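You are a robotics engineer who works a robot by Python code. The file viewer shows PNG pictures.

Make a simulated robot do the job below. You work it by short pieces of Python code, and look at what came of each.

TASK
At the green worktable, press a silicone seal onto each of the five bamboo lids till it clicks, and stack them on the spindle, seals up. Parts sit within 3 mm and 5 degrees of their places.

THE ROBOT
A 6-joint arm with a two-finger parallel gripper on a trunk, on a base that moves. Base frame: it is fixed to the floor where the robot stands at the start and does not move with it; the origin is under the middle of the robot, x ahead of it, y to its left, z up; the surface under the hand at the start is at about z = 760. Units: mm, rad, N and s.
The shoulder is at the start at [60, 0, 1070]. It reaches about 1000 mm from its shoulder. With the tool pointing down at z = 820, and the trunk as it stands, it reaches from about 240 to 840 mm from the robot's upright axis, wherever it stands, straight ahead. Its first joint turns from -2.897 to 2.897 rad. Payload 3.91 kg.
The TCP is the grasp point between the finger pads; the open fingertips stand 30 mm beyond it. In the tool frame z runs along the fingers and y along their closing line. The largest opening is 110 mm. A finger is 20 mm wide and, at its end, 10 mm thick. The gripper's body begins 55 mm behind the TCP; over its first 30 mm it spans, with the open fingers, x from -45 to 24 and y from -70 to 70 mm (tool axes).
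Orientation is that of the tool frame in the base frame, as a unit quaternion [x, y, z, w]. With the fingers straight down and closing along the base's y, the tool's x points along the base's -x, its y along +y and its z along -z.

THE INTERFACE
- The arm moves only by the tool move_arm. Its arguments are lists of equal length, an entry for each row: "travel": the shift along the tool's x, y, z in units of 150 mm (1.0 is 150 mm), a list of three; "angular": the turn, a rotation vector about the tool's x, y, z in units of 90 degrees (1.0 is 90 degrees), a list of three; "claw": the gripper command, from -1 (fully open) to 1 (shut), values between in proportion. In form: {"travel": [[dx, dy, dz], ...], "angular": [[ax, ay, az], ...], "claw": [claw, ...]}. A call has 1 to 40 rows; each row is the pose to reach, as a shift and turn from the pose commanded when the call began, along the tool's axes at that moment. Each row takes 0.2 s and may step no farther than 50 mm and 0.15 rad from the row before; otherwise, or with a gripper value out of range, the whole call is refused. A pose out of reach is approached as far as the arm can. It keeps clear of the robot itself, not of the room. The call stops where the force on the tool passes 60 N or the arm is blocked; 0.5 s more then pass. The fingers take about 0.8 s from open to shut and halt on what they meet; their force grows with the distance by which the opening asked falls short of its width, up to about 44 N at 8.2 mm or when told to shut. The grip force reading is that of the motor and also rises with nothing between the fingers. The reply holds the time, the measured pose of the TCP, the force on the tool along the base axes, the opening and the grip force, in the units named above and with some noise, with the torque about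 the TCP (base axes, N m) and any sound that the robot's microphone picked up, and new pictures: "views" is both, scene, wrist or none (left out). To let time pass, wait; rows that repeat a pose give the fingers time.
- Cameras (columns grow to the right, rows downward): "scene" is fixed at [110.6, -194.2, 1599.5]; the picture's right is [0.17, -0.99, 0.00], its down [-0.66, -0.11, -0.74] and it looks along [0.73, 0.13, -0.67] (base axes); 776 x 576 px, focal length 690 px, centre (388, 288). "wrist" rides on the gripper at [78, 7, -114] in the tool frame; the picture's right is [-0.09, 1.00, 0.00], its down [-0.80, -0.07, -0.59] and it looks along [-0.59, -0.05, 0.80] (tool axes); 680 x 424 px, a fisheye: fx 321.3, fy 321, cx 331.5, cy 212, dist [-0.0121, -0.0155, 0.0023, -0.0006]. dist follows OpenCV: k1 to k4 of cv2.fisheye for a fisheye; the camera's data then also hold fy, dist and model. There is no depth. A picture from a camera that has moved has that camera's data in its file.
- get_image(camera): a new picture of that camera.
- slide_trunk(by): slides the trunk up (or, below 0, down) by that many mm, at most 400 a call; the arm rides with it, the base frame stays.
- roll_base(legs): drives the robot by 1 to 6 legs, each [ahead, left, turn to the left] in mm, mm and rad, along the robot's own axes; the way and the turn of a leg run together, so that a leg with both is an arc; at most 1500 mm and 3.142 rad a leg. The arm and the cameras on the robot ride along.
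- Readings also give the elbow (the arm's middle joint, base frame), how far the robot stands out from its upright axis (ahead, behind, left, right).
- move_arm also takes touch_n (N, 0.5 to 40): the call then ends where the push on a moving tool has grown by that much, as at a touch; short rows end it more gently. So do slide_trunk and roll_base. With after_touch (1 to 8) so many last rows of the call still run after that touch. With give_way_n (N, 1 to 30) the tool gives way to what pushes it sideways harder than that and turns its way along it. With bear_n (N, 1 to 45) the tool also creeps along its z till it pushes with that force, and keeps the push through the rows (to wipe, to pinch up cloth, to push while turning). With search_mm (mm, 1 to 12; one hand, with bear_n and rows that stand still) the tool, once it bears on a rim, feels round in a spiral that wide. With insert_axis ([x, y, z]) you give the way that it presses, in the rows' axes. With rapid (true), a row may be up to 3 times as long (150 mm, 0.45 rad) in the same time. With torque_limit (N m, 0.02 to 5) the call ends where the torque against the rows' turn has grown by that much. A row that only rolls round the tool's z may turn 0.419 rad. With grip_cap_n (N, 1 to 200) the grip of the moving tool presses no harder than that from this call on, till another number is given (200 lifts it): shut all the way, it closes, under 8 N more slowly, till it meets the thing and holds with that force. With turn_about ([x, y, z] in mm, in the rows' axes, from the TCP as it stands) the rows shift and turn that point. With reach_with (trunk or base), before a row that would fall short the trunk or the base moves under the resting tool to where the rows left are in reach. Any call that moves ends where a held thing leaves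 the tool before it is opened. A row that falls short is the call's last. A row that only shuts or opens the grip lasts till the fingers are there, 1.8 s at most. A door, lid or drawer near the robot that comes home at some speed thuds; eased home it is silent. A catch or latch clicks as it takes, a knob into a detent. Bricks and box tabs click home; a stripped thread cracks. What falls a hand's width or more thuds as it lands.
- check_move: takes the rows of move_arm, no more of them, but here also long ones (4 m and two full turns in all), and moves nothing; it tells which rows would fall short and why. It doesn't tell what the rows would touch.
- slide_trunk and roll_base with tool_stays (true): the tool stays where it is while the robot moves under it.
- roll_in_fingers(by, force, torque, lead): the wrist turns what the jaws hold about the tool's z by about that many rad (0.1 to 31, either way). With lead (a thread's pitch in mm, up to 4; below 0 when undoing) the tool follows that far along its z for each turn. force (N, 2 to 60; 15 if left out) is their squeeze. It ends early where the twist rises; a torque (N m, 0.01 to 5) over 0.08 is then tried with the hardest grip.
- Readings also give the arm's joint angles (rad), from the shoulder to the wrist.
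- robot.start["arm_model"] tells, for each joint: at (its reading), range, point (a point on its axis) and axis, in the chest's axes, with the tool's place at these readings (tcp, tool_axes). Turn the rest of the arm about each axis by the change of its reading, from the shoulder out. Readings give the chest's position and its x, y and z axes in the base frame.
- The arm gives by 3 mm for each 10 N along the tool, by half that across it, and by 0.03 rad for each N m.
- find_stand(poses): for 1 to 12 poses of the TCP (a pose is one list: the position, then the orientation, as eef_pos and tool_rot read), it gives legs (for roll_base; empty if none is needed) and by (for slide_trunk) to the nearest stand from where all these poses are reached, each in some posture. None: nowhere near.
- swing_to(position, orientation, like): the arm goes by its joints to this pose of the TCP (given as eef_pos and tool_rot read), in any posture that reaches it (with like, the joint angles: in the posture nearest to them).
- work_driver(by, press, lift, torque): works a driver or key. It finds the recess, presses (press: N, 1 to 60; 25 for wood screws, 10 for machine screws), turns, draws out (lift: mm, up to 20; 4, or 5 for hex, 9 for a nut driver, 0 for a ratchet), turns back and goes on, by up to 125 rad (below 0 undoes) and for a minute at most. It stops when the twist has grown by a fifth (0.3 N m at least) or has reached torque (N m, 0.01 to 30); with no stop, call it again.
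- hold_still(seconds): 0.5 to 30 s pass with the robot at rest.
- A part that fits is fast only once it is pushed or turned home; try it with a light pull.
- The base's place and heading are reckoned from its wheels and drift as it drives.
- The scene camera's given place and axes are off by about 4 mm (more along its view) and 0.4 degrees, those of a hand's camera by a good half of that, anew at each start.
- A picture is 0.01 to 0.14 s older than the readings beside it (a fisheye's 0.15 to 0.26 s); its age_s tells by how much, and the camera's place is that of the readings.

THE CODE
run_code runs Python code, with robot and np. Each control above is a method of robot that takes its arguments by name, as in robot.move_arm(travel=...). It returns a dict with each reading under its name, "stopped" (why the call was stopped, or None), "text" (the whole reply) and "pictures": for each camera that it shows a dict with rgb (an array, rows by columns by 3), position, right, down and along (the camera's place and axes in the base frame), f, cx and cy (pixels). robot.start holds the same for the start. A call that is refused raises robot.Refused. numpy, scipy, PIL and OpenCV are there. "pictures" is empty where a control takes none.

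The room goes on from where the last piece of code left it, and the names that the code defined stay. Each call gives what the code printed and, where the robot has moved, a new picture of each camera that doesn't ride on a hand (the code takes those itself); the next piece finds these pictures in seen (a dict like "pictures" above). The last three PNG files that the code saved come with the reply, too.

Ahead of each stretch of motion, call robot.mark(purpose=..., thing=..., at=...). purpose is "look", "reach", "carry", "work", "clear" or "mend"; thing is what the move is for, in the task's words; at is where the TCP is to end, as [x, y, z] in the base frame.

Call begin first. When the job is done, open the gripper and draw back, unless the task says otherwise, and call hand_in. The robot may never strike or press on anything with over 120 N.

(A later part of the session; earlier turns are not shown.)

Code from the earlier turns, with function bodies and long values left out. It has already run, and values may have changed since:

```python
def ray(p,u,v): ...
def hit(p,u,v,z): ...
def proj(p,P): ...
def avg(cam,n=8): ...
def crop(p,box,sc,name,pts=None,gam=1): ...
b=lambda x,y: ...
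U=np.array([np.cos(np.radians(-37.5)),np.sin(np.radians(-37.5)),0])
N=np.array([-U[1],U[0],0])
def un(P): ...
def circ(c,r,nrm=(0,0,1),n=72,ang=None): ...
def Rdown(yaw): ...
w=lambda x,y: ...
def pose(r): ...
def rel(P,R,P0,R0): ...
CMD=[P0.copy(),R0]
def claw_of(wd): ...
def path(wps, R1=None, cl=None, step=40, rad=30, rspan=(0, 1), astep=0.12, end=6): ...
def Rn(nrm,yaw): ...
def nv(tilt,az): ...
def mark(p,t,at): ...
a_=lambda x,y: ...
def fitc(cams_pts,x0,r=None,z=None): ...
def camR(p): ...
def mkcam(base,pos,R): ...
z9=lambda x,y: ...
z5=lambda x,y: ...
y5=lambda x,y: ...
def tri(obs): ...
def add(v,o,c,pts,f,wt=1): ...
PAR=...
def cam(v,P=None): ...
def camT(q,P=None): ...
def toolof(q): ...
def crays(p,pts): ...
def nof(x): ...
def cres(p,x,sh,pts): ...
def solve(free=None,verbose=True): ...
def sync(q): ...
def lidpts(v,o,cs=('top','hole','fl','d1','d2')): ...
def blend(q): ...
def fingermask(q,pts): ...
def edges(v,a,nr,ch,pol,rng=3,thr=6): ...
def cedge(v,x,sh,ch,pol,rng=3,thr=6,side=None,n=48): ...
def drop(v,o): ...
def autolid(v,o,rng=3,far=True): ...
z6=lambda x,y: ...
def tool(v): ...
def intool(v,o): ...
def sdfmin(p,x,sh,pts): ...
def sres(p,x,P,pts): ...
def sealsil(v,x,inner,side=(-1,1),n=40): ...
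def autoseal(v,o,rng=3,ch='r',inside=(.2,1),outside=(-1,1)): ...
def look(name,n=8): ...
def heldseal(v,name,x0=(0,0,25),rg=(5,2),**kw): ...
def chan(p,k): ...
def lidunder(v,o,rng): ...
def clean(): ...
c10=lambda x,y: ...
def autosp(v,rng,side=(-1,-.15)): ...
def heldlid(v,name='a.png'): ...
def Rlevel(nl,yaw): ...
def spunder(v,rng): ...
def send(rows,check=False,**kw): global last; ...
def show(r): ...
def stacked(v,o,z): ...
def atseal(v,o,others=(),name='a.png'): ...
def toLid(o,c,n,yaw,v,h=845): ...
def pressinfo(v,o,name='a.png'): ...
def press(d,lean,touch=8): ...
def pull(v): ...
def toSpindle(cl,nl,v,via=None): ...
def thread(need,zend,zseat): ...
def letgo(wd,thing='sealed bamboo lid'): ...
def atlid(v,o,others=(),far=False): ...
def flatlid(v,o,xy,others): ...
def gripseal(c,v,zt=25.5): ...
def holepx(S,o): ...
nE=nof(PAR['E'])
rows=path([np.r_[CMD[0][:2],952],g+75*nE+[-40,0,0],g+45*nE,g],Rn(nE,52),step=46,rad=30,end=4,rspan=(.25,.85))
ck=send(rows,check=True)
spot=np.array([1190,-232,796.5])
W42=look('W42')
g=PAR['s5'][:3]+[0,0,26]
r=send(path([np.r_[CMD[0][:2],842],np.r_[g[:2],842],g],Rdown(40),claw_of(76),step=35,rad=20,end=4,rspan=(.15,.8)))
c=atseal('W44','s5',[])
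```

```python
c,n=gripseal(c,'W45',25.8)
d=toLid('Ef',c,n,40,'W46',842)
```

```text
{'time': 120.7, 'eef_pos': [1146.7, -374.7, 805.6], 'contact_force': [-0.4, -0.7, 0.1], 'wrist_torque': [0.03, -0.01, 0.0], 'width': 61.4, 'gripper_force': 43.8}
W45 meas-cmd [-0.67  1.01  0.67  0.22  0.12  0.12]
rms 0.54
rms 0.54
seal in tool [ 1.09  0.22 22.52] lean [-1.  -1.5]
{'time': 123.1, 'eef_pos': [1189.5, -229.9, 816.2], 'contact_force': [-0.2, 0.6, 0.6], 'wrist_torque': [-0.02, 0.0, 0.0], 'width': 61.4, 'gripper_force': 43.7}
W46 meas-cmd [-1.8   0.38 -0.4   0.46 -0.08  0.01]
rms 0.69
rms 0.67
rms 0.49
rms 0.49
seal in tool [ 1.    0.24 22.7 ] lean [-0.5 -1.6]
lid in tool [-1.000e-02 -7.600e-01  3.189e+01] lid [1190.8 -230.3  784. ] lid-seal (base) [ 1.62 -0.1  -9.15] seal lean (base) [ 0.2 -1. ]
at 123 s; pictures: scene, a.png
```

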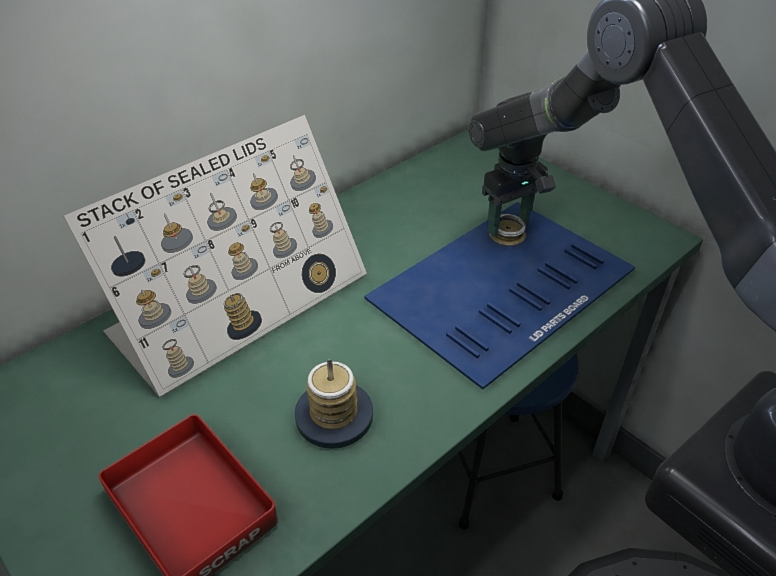

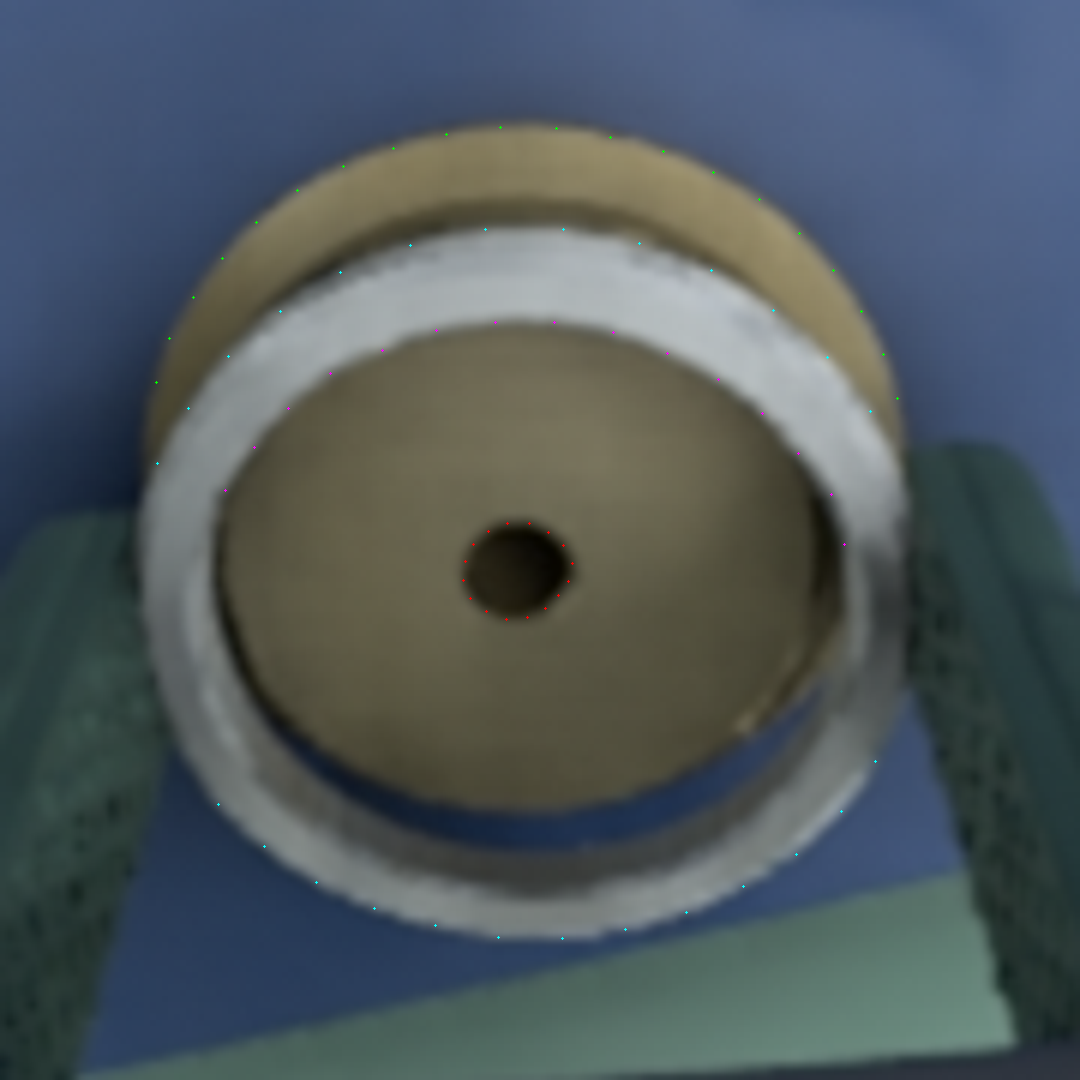

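```python
r=press(d,PAR['h'][3:],18)
d=pressinfo('W47','Ef')
```

```text
{'time': 125.3, 'eef_pos': [1192.2, -229.6, 806.3], 'contact_force': [-0.6, -1.8, 14.2], 'wrist_torque': [-0.04, -0.09, 0.0], 'width': 61.4, 'gripper_force': 44.2}
    ['heard: snap']
W47 meas-cmd [-0.14  1.18  6.39  0.23 -0.35  0.12]
rms 0.41
rms 0.41
rms 0.86
rms 0.58
seal in tool [ 1.05  0.21 22.59] lean [-0.9 -1.7]
lid in tool [ 0.37 -0.06 21.45] lid [1192.7 -229.7  785. ] lid-seal (base) [0.66 0.25 1.16] seal lean (base) [0.1 0.1]
at 125 s; pictures: scene, a.png
```

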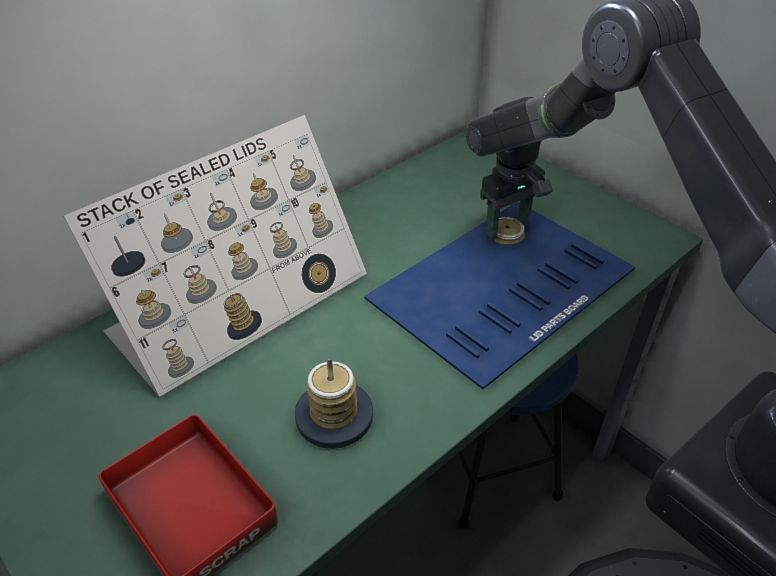

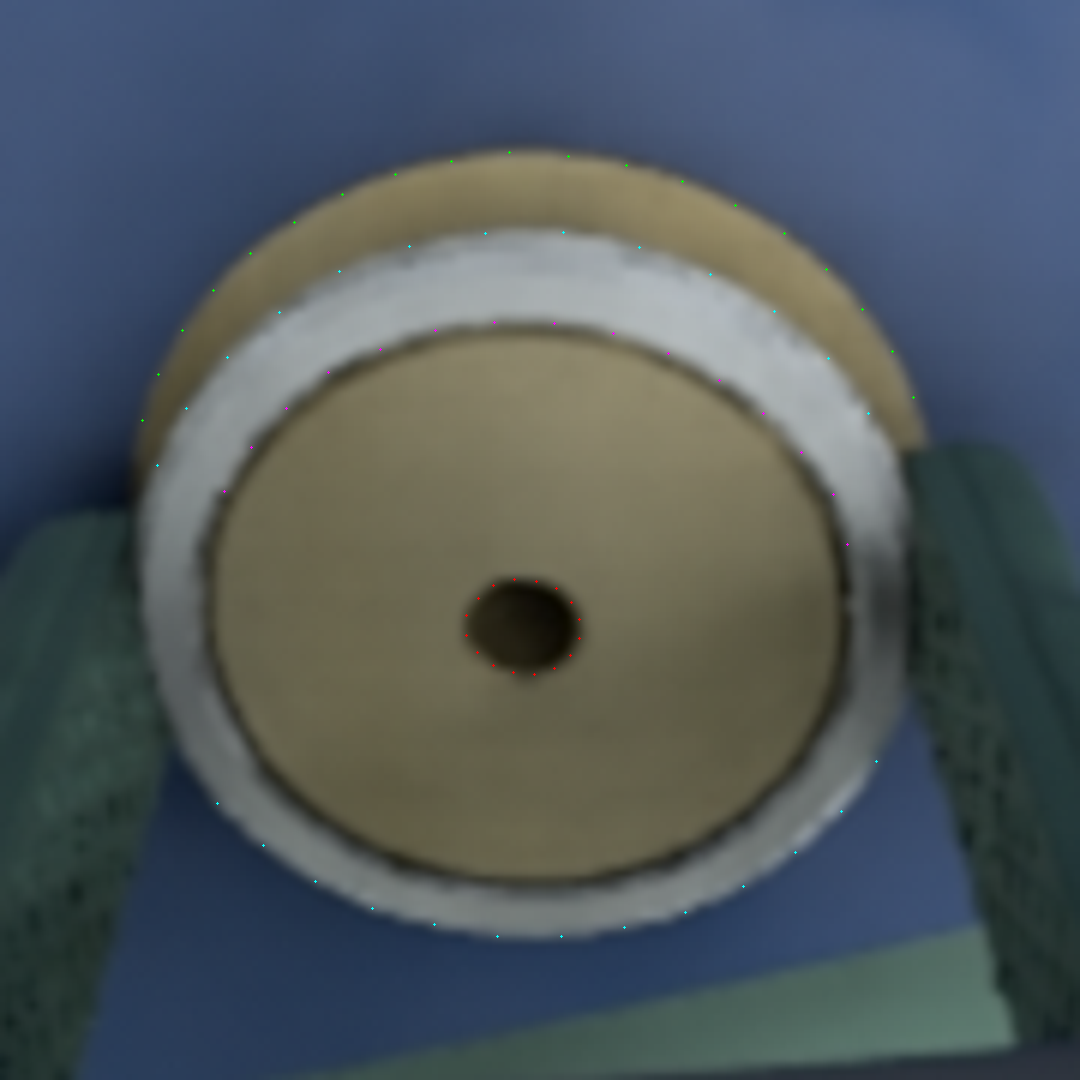

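```python
S5=avg('scene',10)
cl,nl=pull('W48')
need=toSpindle(cl,nl,'W49')
```

```text
{'time': 126.6, 'eef_pos': [1191.1, -229.7, 834.0], 'contact_force': [-0.9, 0.8, -0.7], 'wrist_torque': [-0.02, -0.01, 0.01], 'width': 61.4, 'gripper_force': 44.1}
W48 meas-cmd [-0.56  0.72  0.03  0.17  0.    0.03]
rms 1.2
rms 0.63
seal in tool [ 0.99  0.18 22.72] lean [-0.7 -1.8]
rms 0.39
rms 0.38
lid in tool [ 0.49 -0.11 21.3 ] lean [-0.8 -2.1] lid-seal [-0.5  -0.29 -1.42]
{'time': 131.1, 'eef_pos': [710.6, -2.6, 937.9], 'contact_force': [-0.4, -0.7, 0.3], 'wrist_torque': [0.02, -0.02, -0.01], 'width': 61.4, 'gripper_force': 43.5}
W49 meas-cmd [-2.29 -1.34  3.05  0.29  0.19  0.07]
rms 2.31
rms 0.71
seal in tool [ 1.    0.3  22.53] lean [-0.9 -1.9]
rms 3.06
rms 0.56
lid in tool [ 0.1  -0.09 21.52] lean [-1.  -2.3] lid-seal [-0.9  -0.39 -1.01]
rms 0.69
rms 0.7
lid top [ 7.108e+02 -8.000e-01  9.162e+02] need [3.3 0.3] lateral wrist 0.8 scene 0.0 lean [ 0.7 -0.5]
at 131 s; pictures: scene, a.png
```

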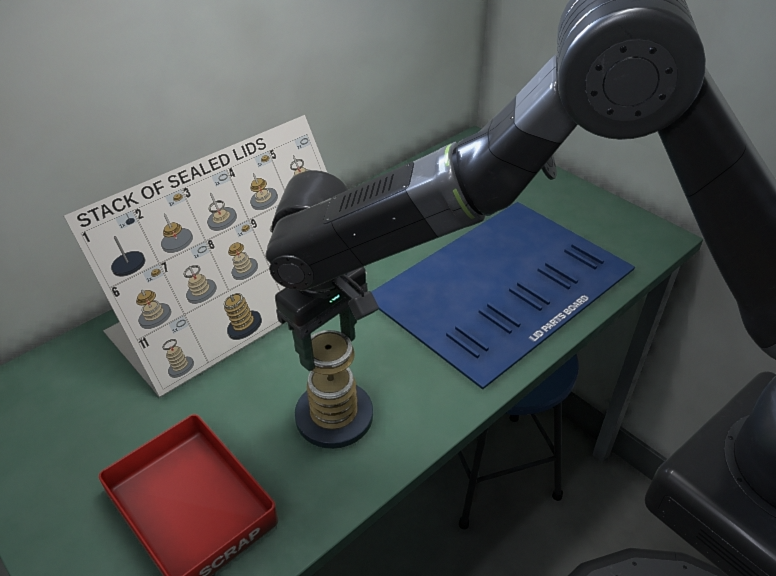

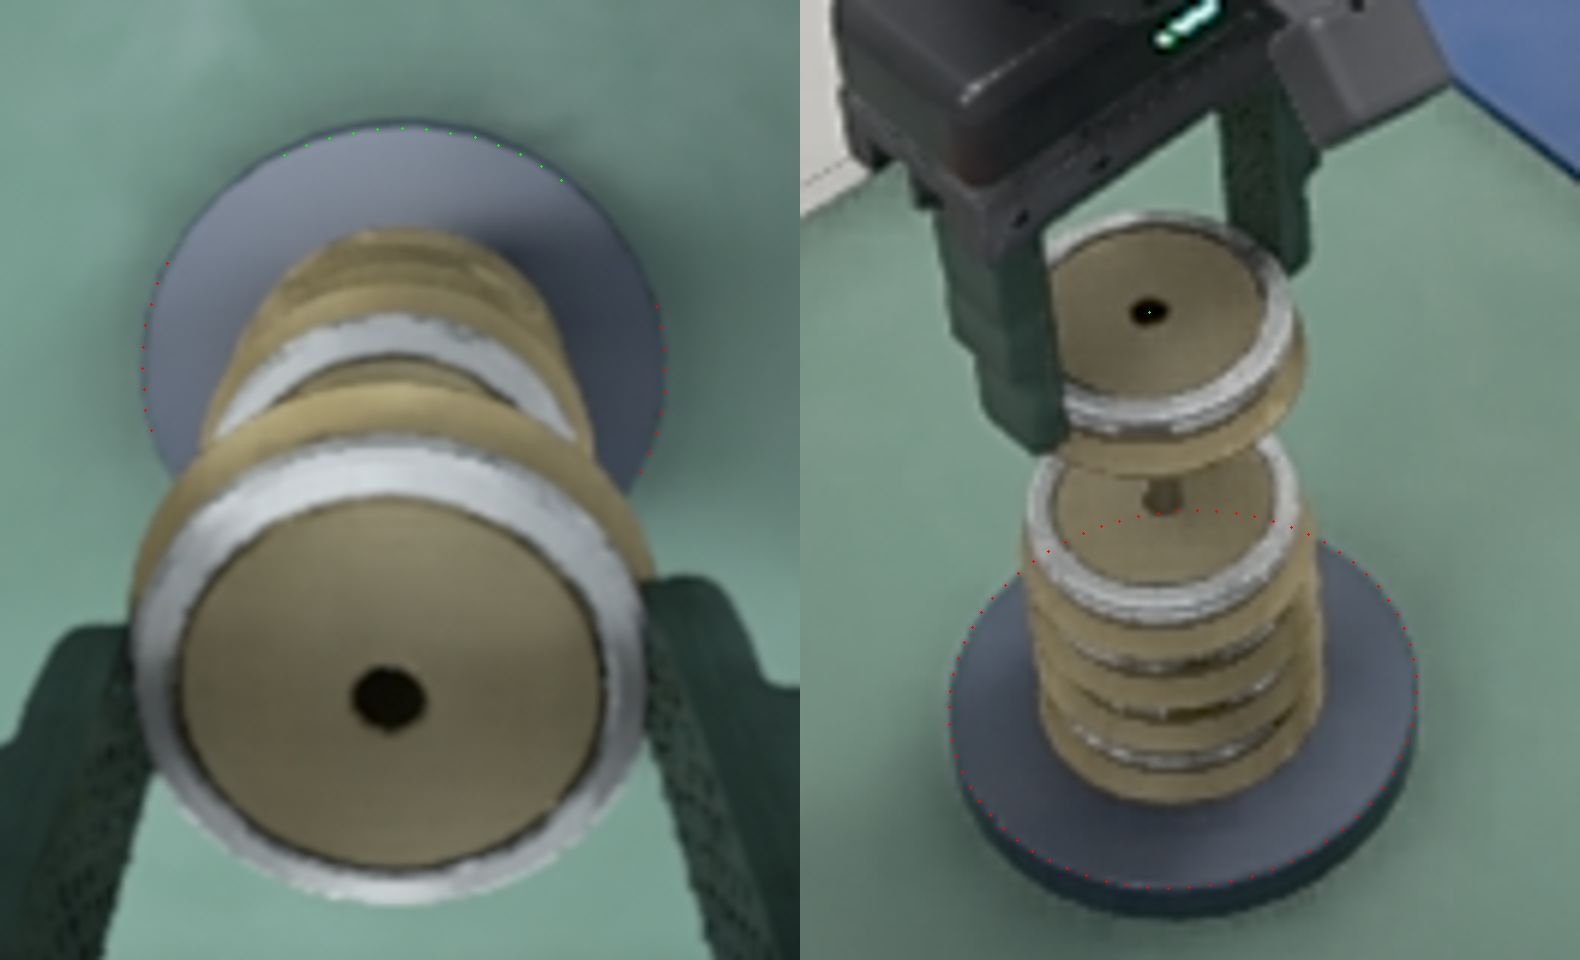

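```python
r=thread(np.array([2.8,.5]),884.5,888)
W50=look('W50');crop(W50,(200,20,460,270),4,'a.png',gam=.8)
```

```text
{'time': 134.2, 'eef_pos': [714.3, -0.7, 887.4], 'contact_force': [1.5, -0.6, 4.6], 'wrist_torque': [-0.05, -0.08, -0.01], 'width': 61.4, 'gripper_force': 43.4}
W50 meas-cmd [-0.87 -0.71  3.24  0.32 -0.03  0.09]
at 134 s; pictures: scene, a.png
```

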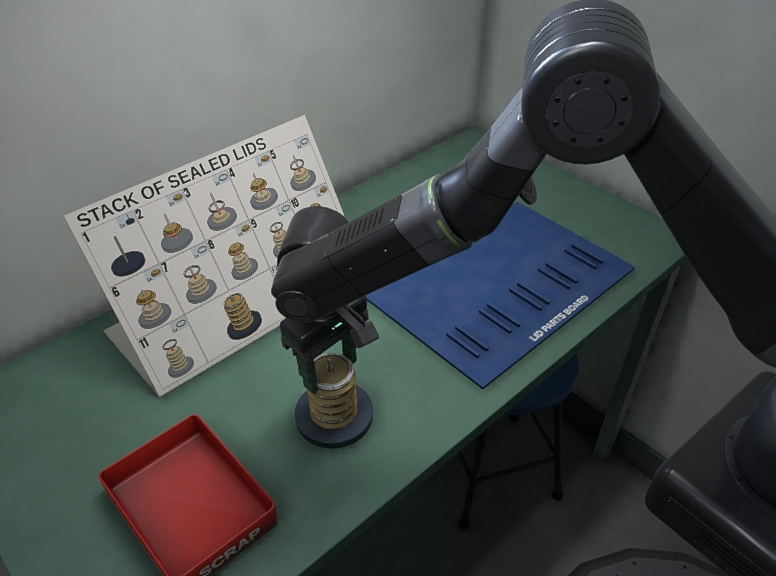

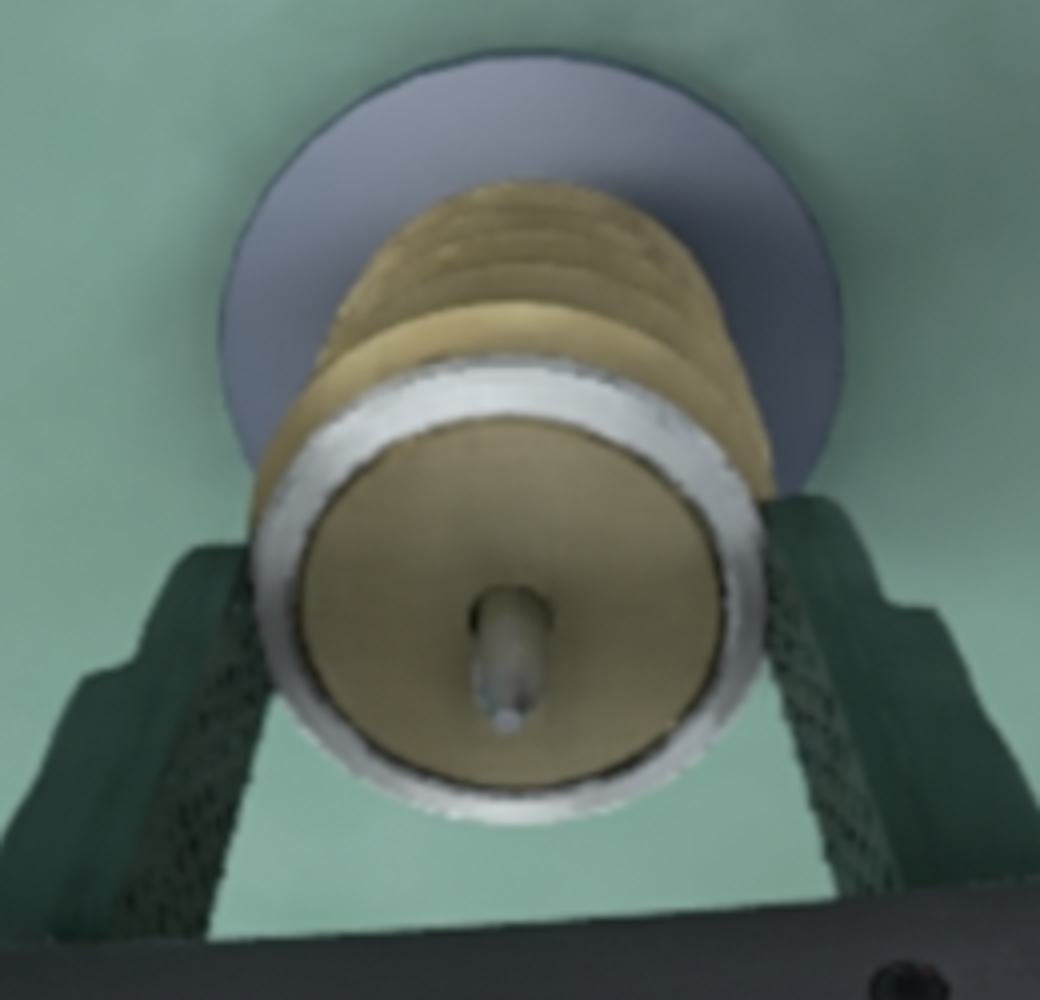

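```python
tg=np.r_[CMD[0][:2]-90*N[:2]+30*U[:2],1020]
mark('clear','sealed bamboo lid',tg)
send([(CMD[0]+[0,0,2],CMD[1],claw_of(84))])
r=send(path([np.r_[CMD[0][:2],965],tg],Rdown(55),-1,step=42,rad=30,end=5,rspan=(.3,1)))
W51=look('W51',12);S6=avg('scene',16)
clean();PAR['W51']=np.zeros(6)
for rg in(5,2): pts=spunder('W51',rg);solve(['W51'],[])
ps=stacked('W51','t5',865)
print(PAR['sp'])
def rims(v): 
    a=cam(v)['position']-PAR['sp'][:3];a0=np.arctan2(a[1],a[0])
    return [proj(cam(v),circ(np.r_[PAR['sp'][:2],PAR['sp'][2]+18.3*k-14.3],35.35,ang=a0+np.linspace(-1.4,1.4,15))) for k in range(1,6)]
crop(S6,(285,340,385,455),10,'a.png',rims('S')+[proj(cam('S'),circ(PAR['sp'][:3],57.5))],gam=.8)
u,v=proj(cam('W51'),PAR['sp'][:3]+[0,0,45])[0].astype(int)
crop(W51,(u-80,v-90,u+80,v+80),7,'b.png',rims('W51'),gam=.8)
```

```text
{'time': 135.0, 'eef_pos': [714.2, -1.3, 888.2], 'contact_force': [0.8, 0.2, -0.3], 'wrist_torque': [0.01, -0.03, 0.01], 'width': 84.6, 'gripper_force': 0.1}
{'time': 137.0, 'eef_pos': [683.4, -90.3, 1021.2], 'contact_force': [0.2, -0.1, 0.8], 'wrist_torque': [0.03, -0.03, 0.01], 'width': 110.1, 'gripper_force': 0.1}
W51 meas-cmd [-0.9  -0.08  0.33  0.07 -0.3   0.14]
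rms 0.56
rms 0.55
rms 1.04
rms 0.79
t5 [713.9  -1.1 865.8] tilt 0.2 az 51 sd [0.3 0.6 1.1] [0.8 0.7]
[ 7.13968413e+02 -3.69029679e-01  7.75468452e+02  2.81392234e-03
  2.83663846e-03]
at 137 s; pictures: scene, a.png, b.png
```

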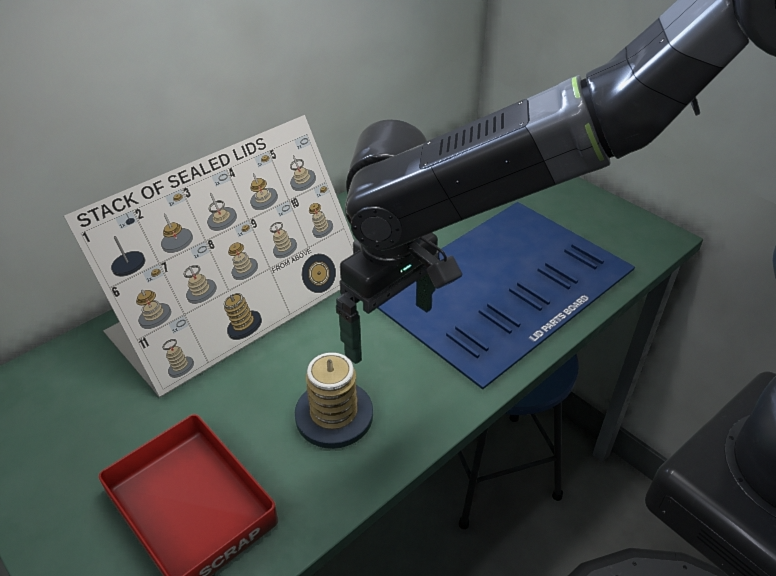

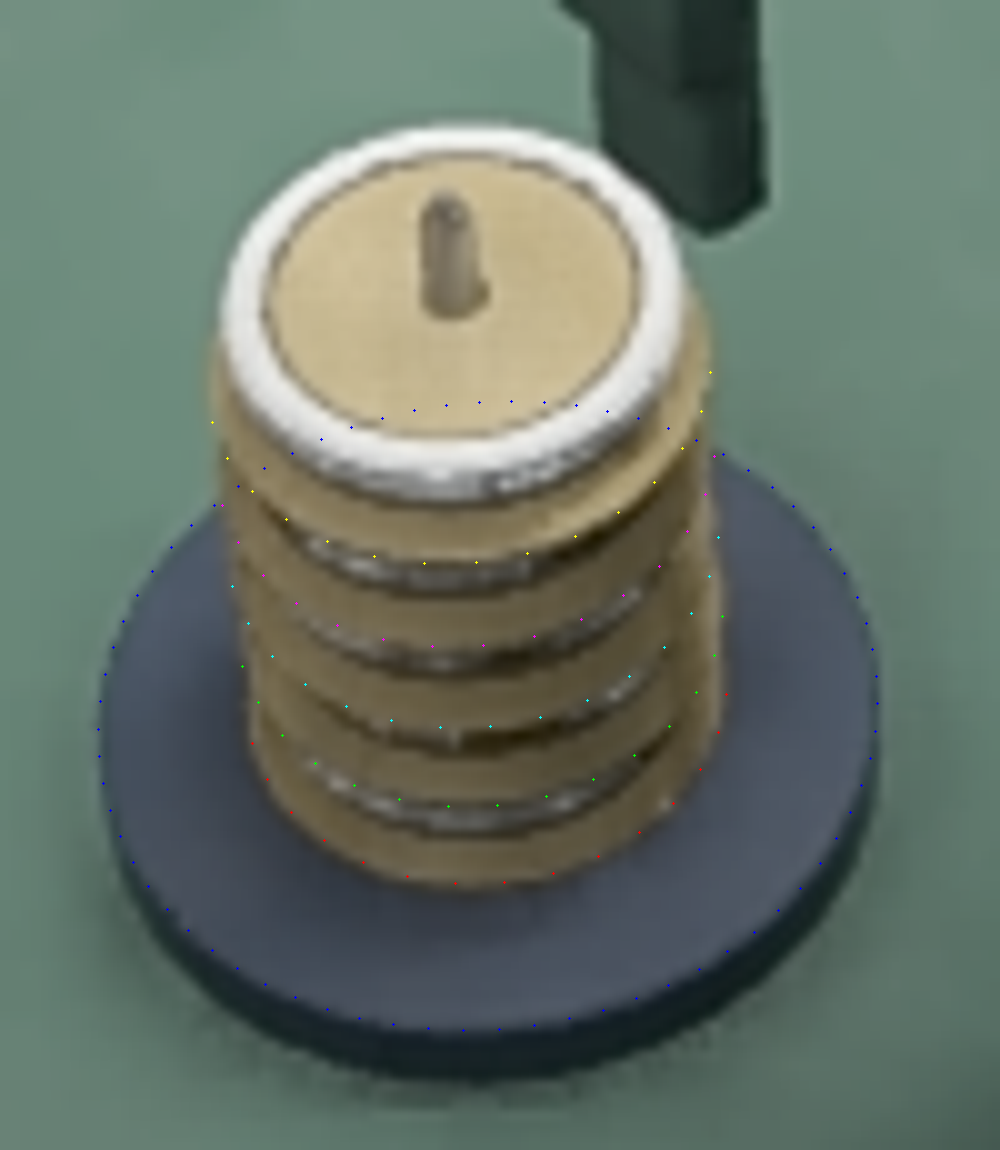

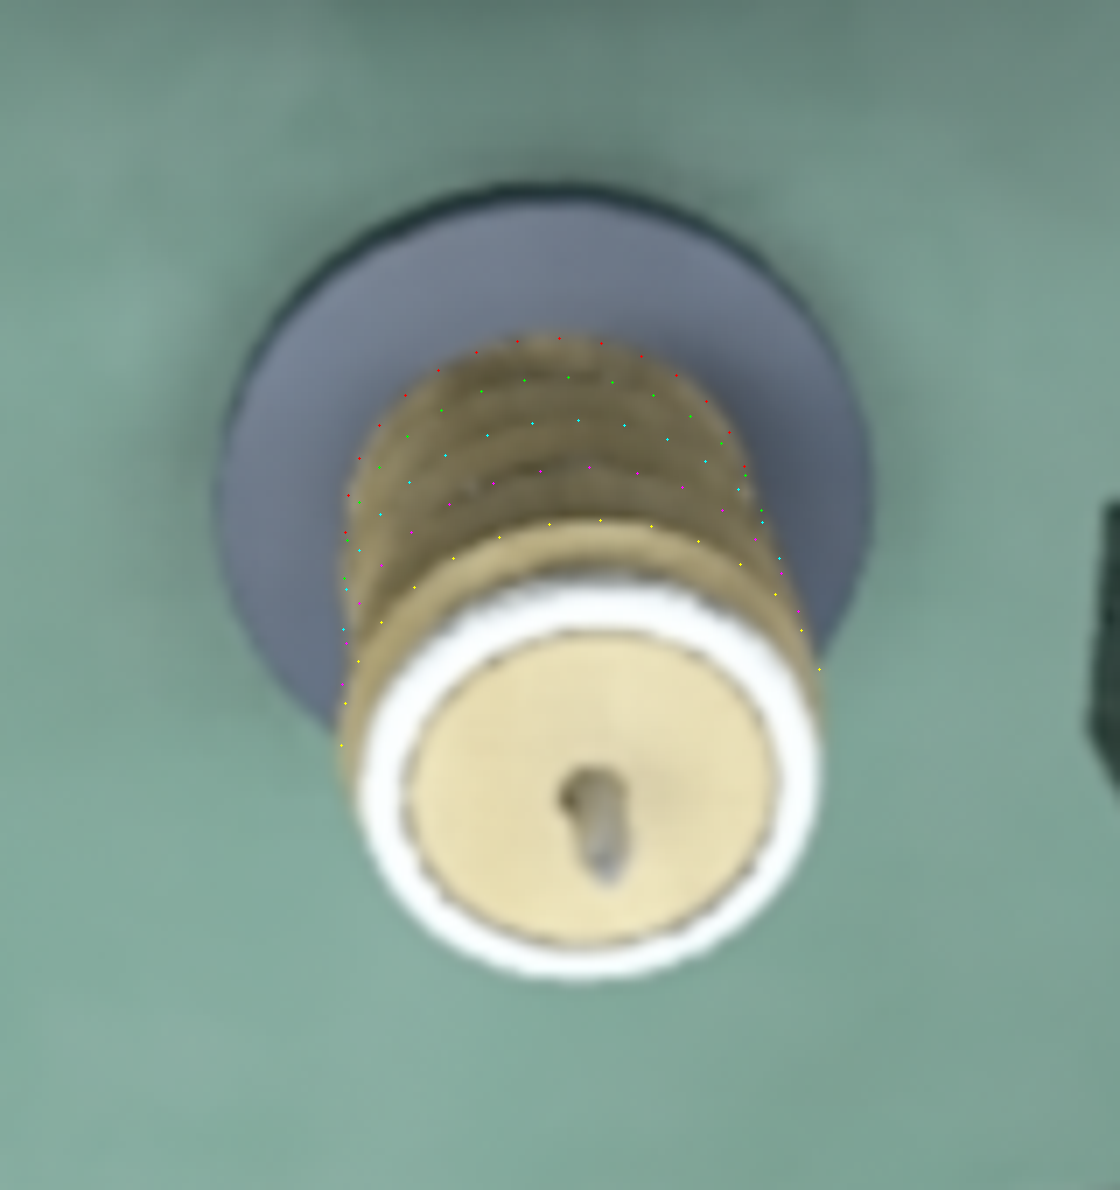

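Request:
hand_in()

```text
Handed in.
```

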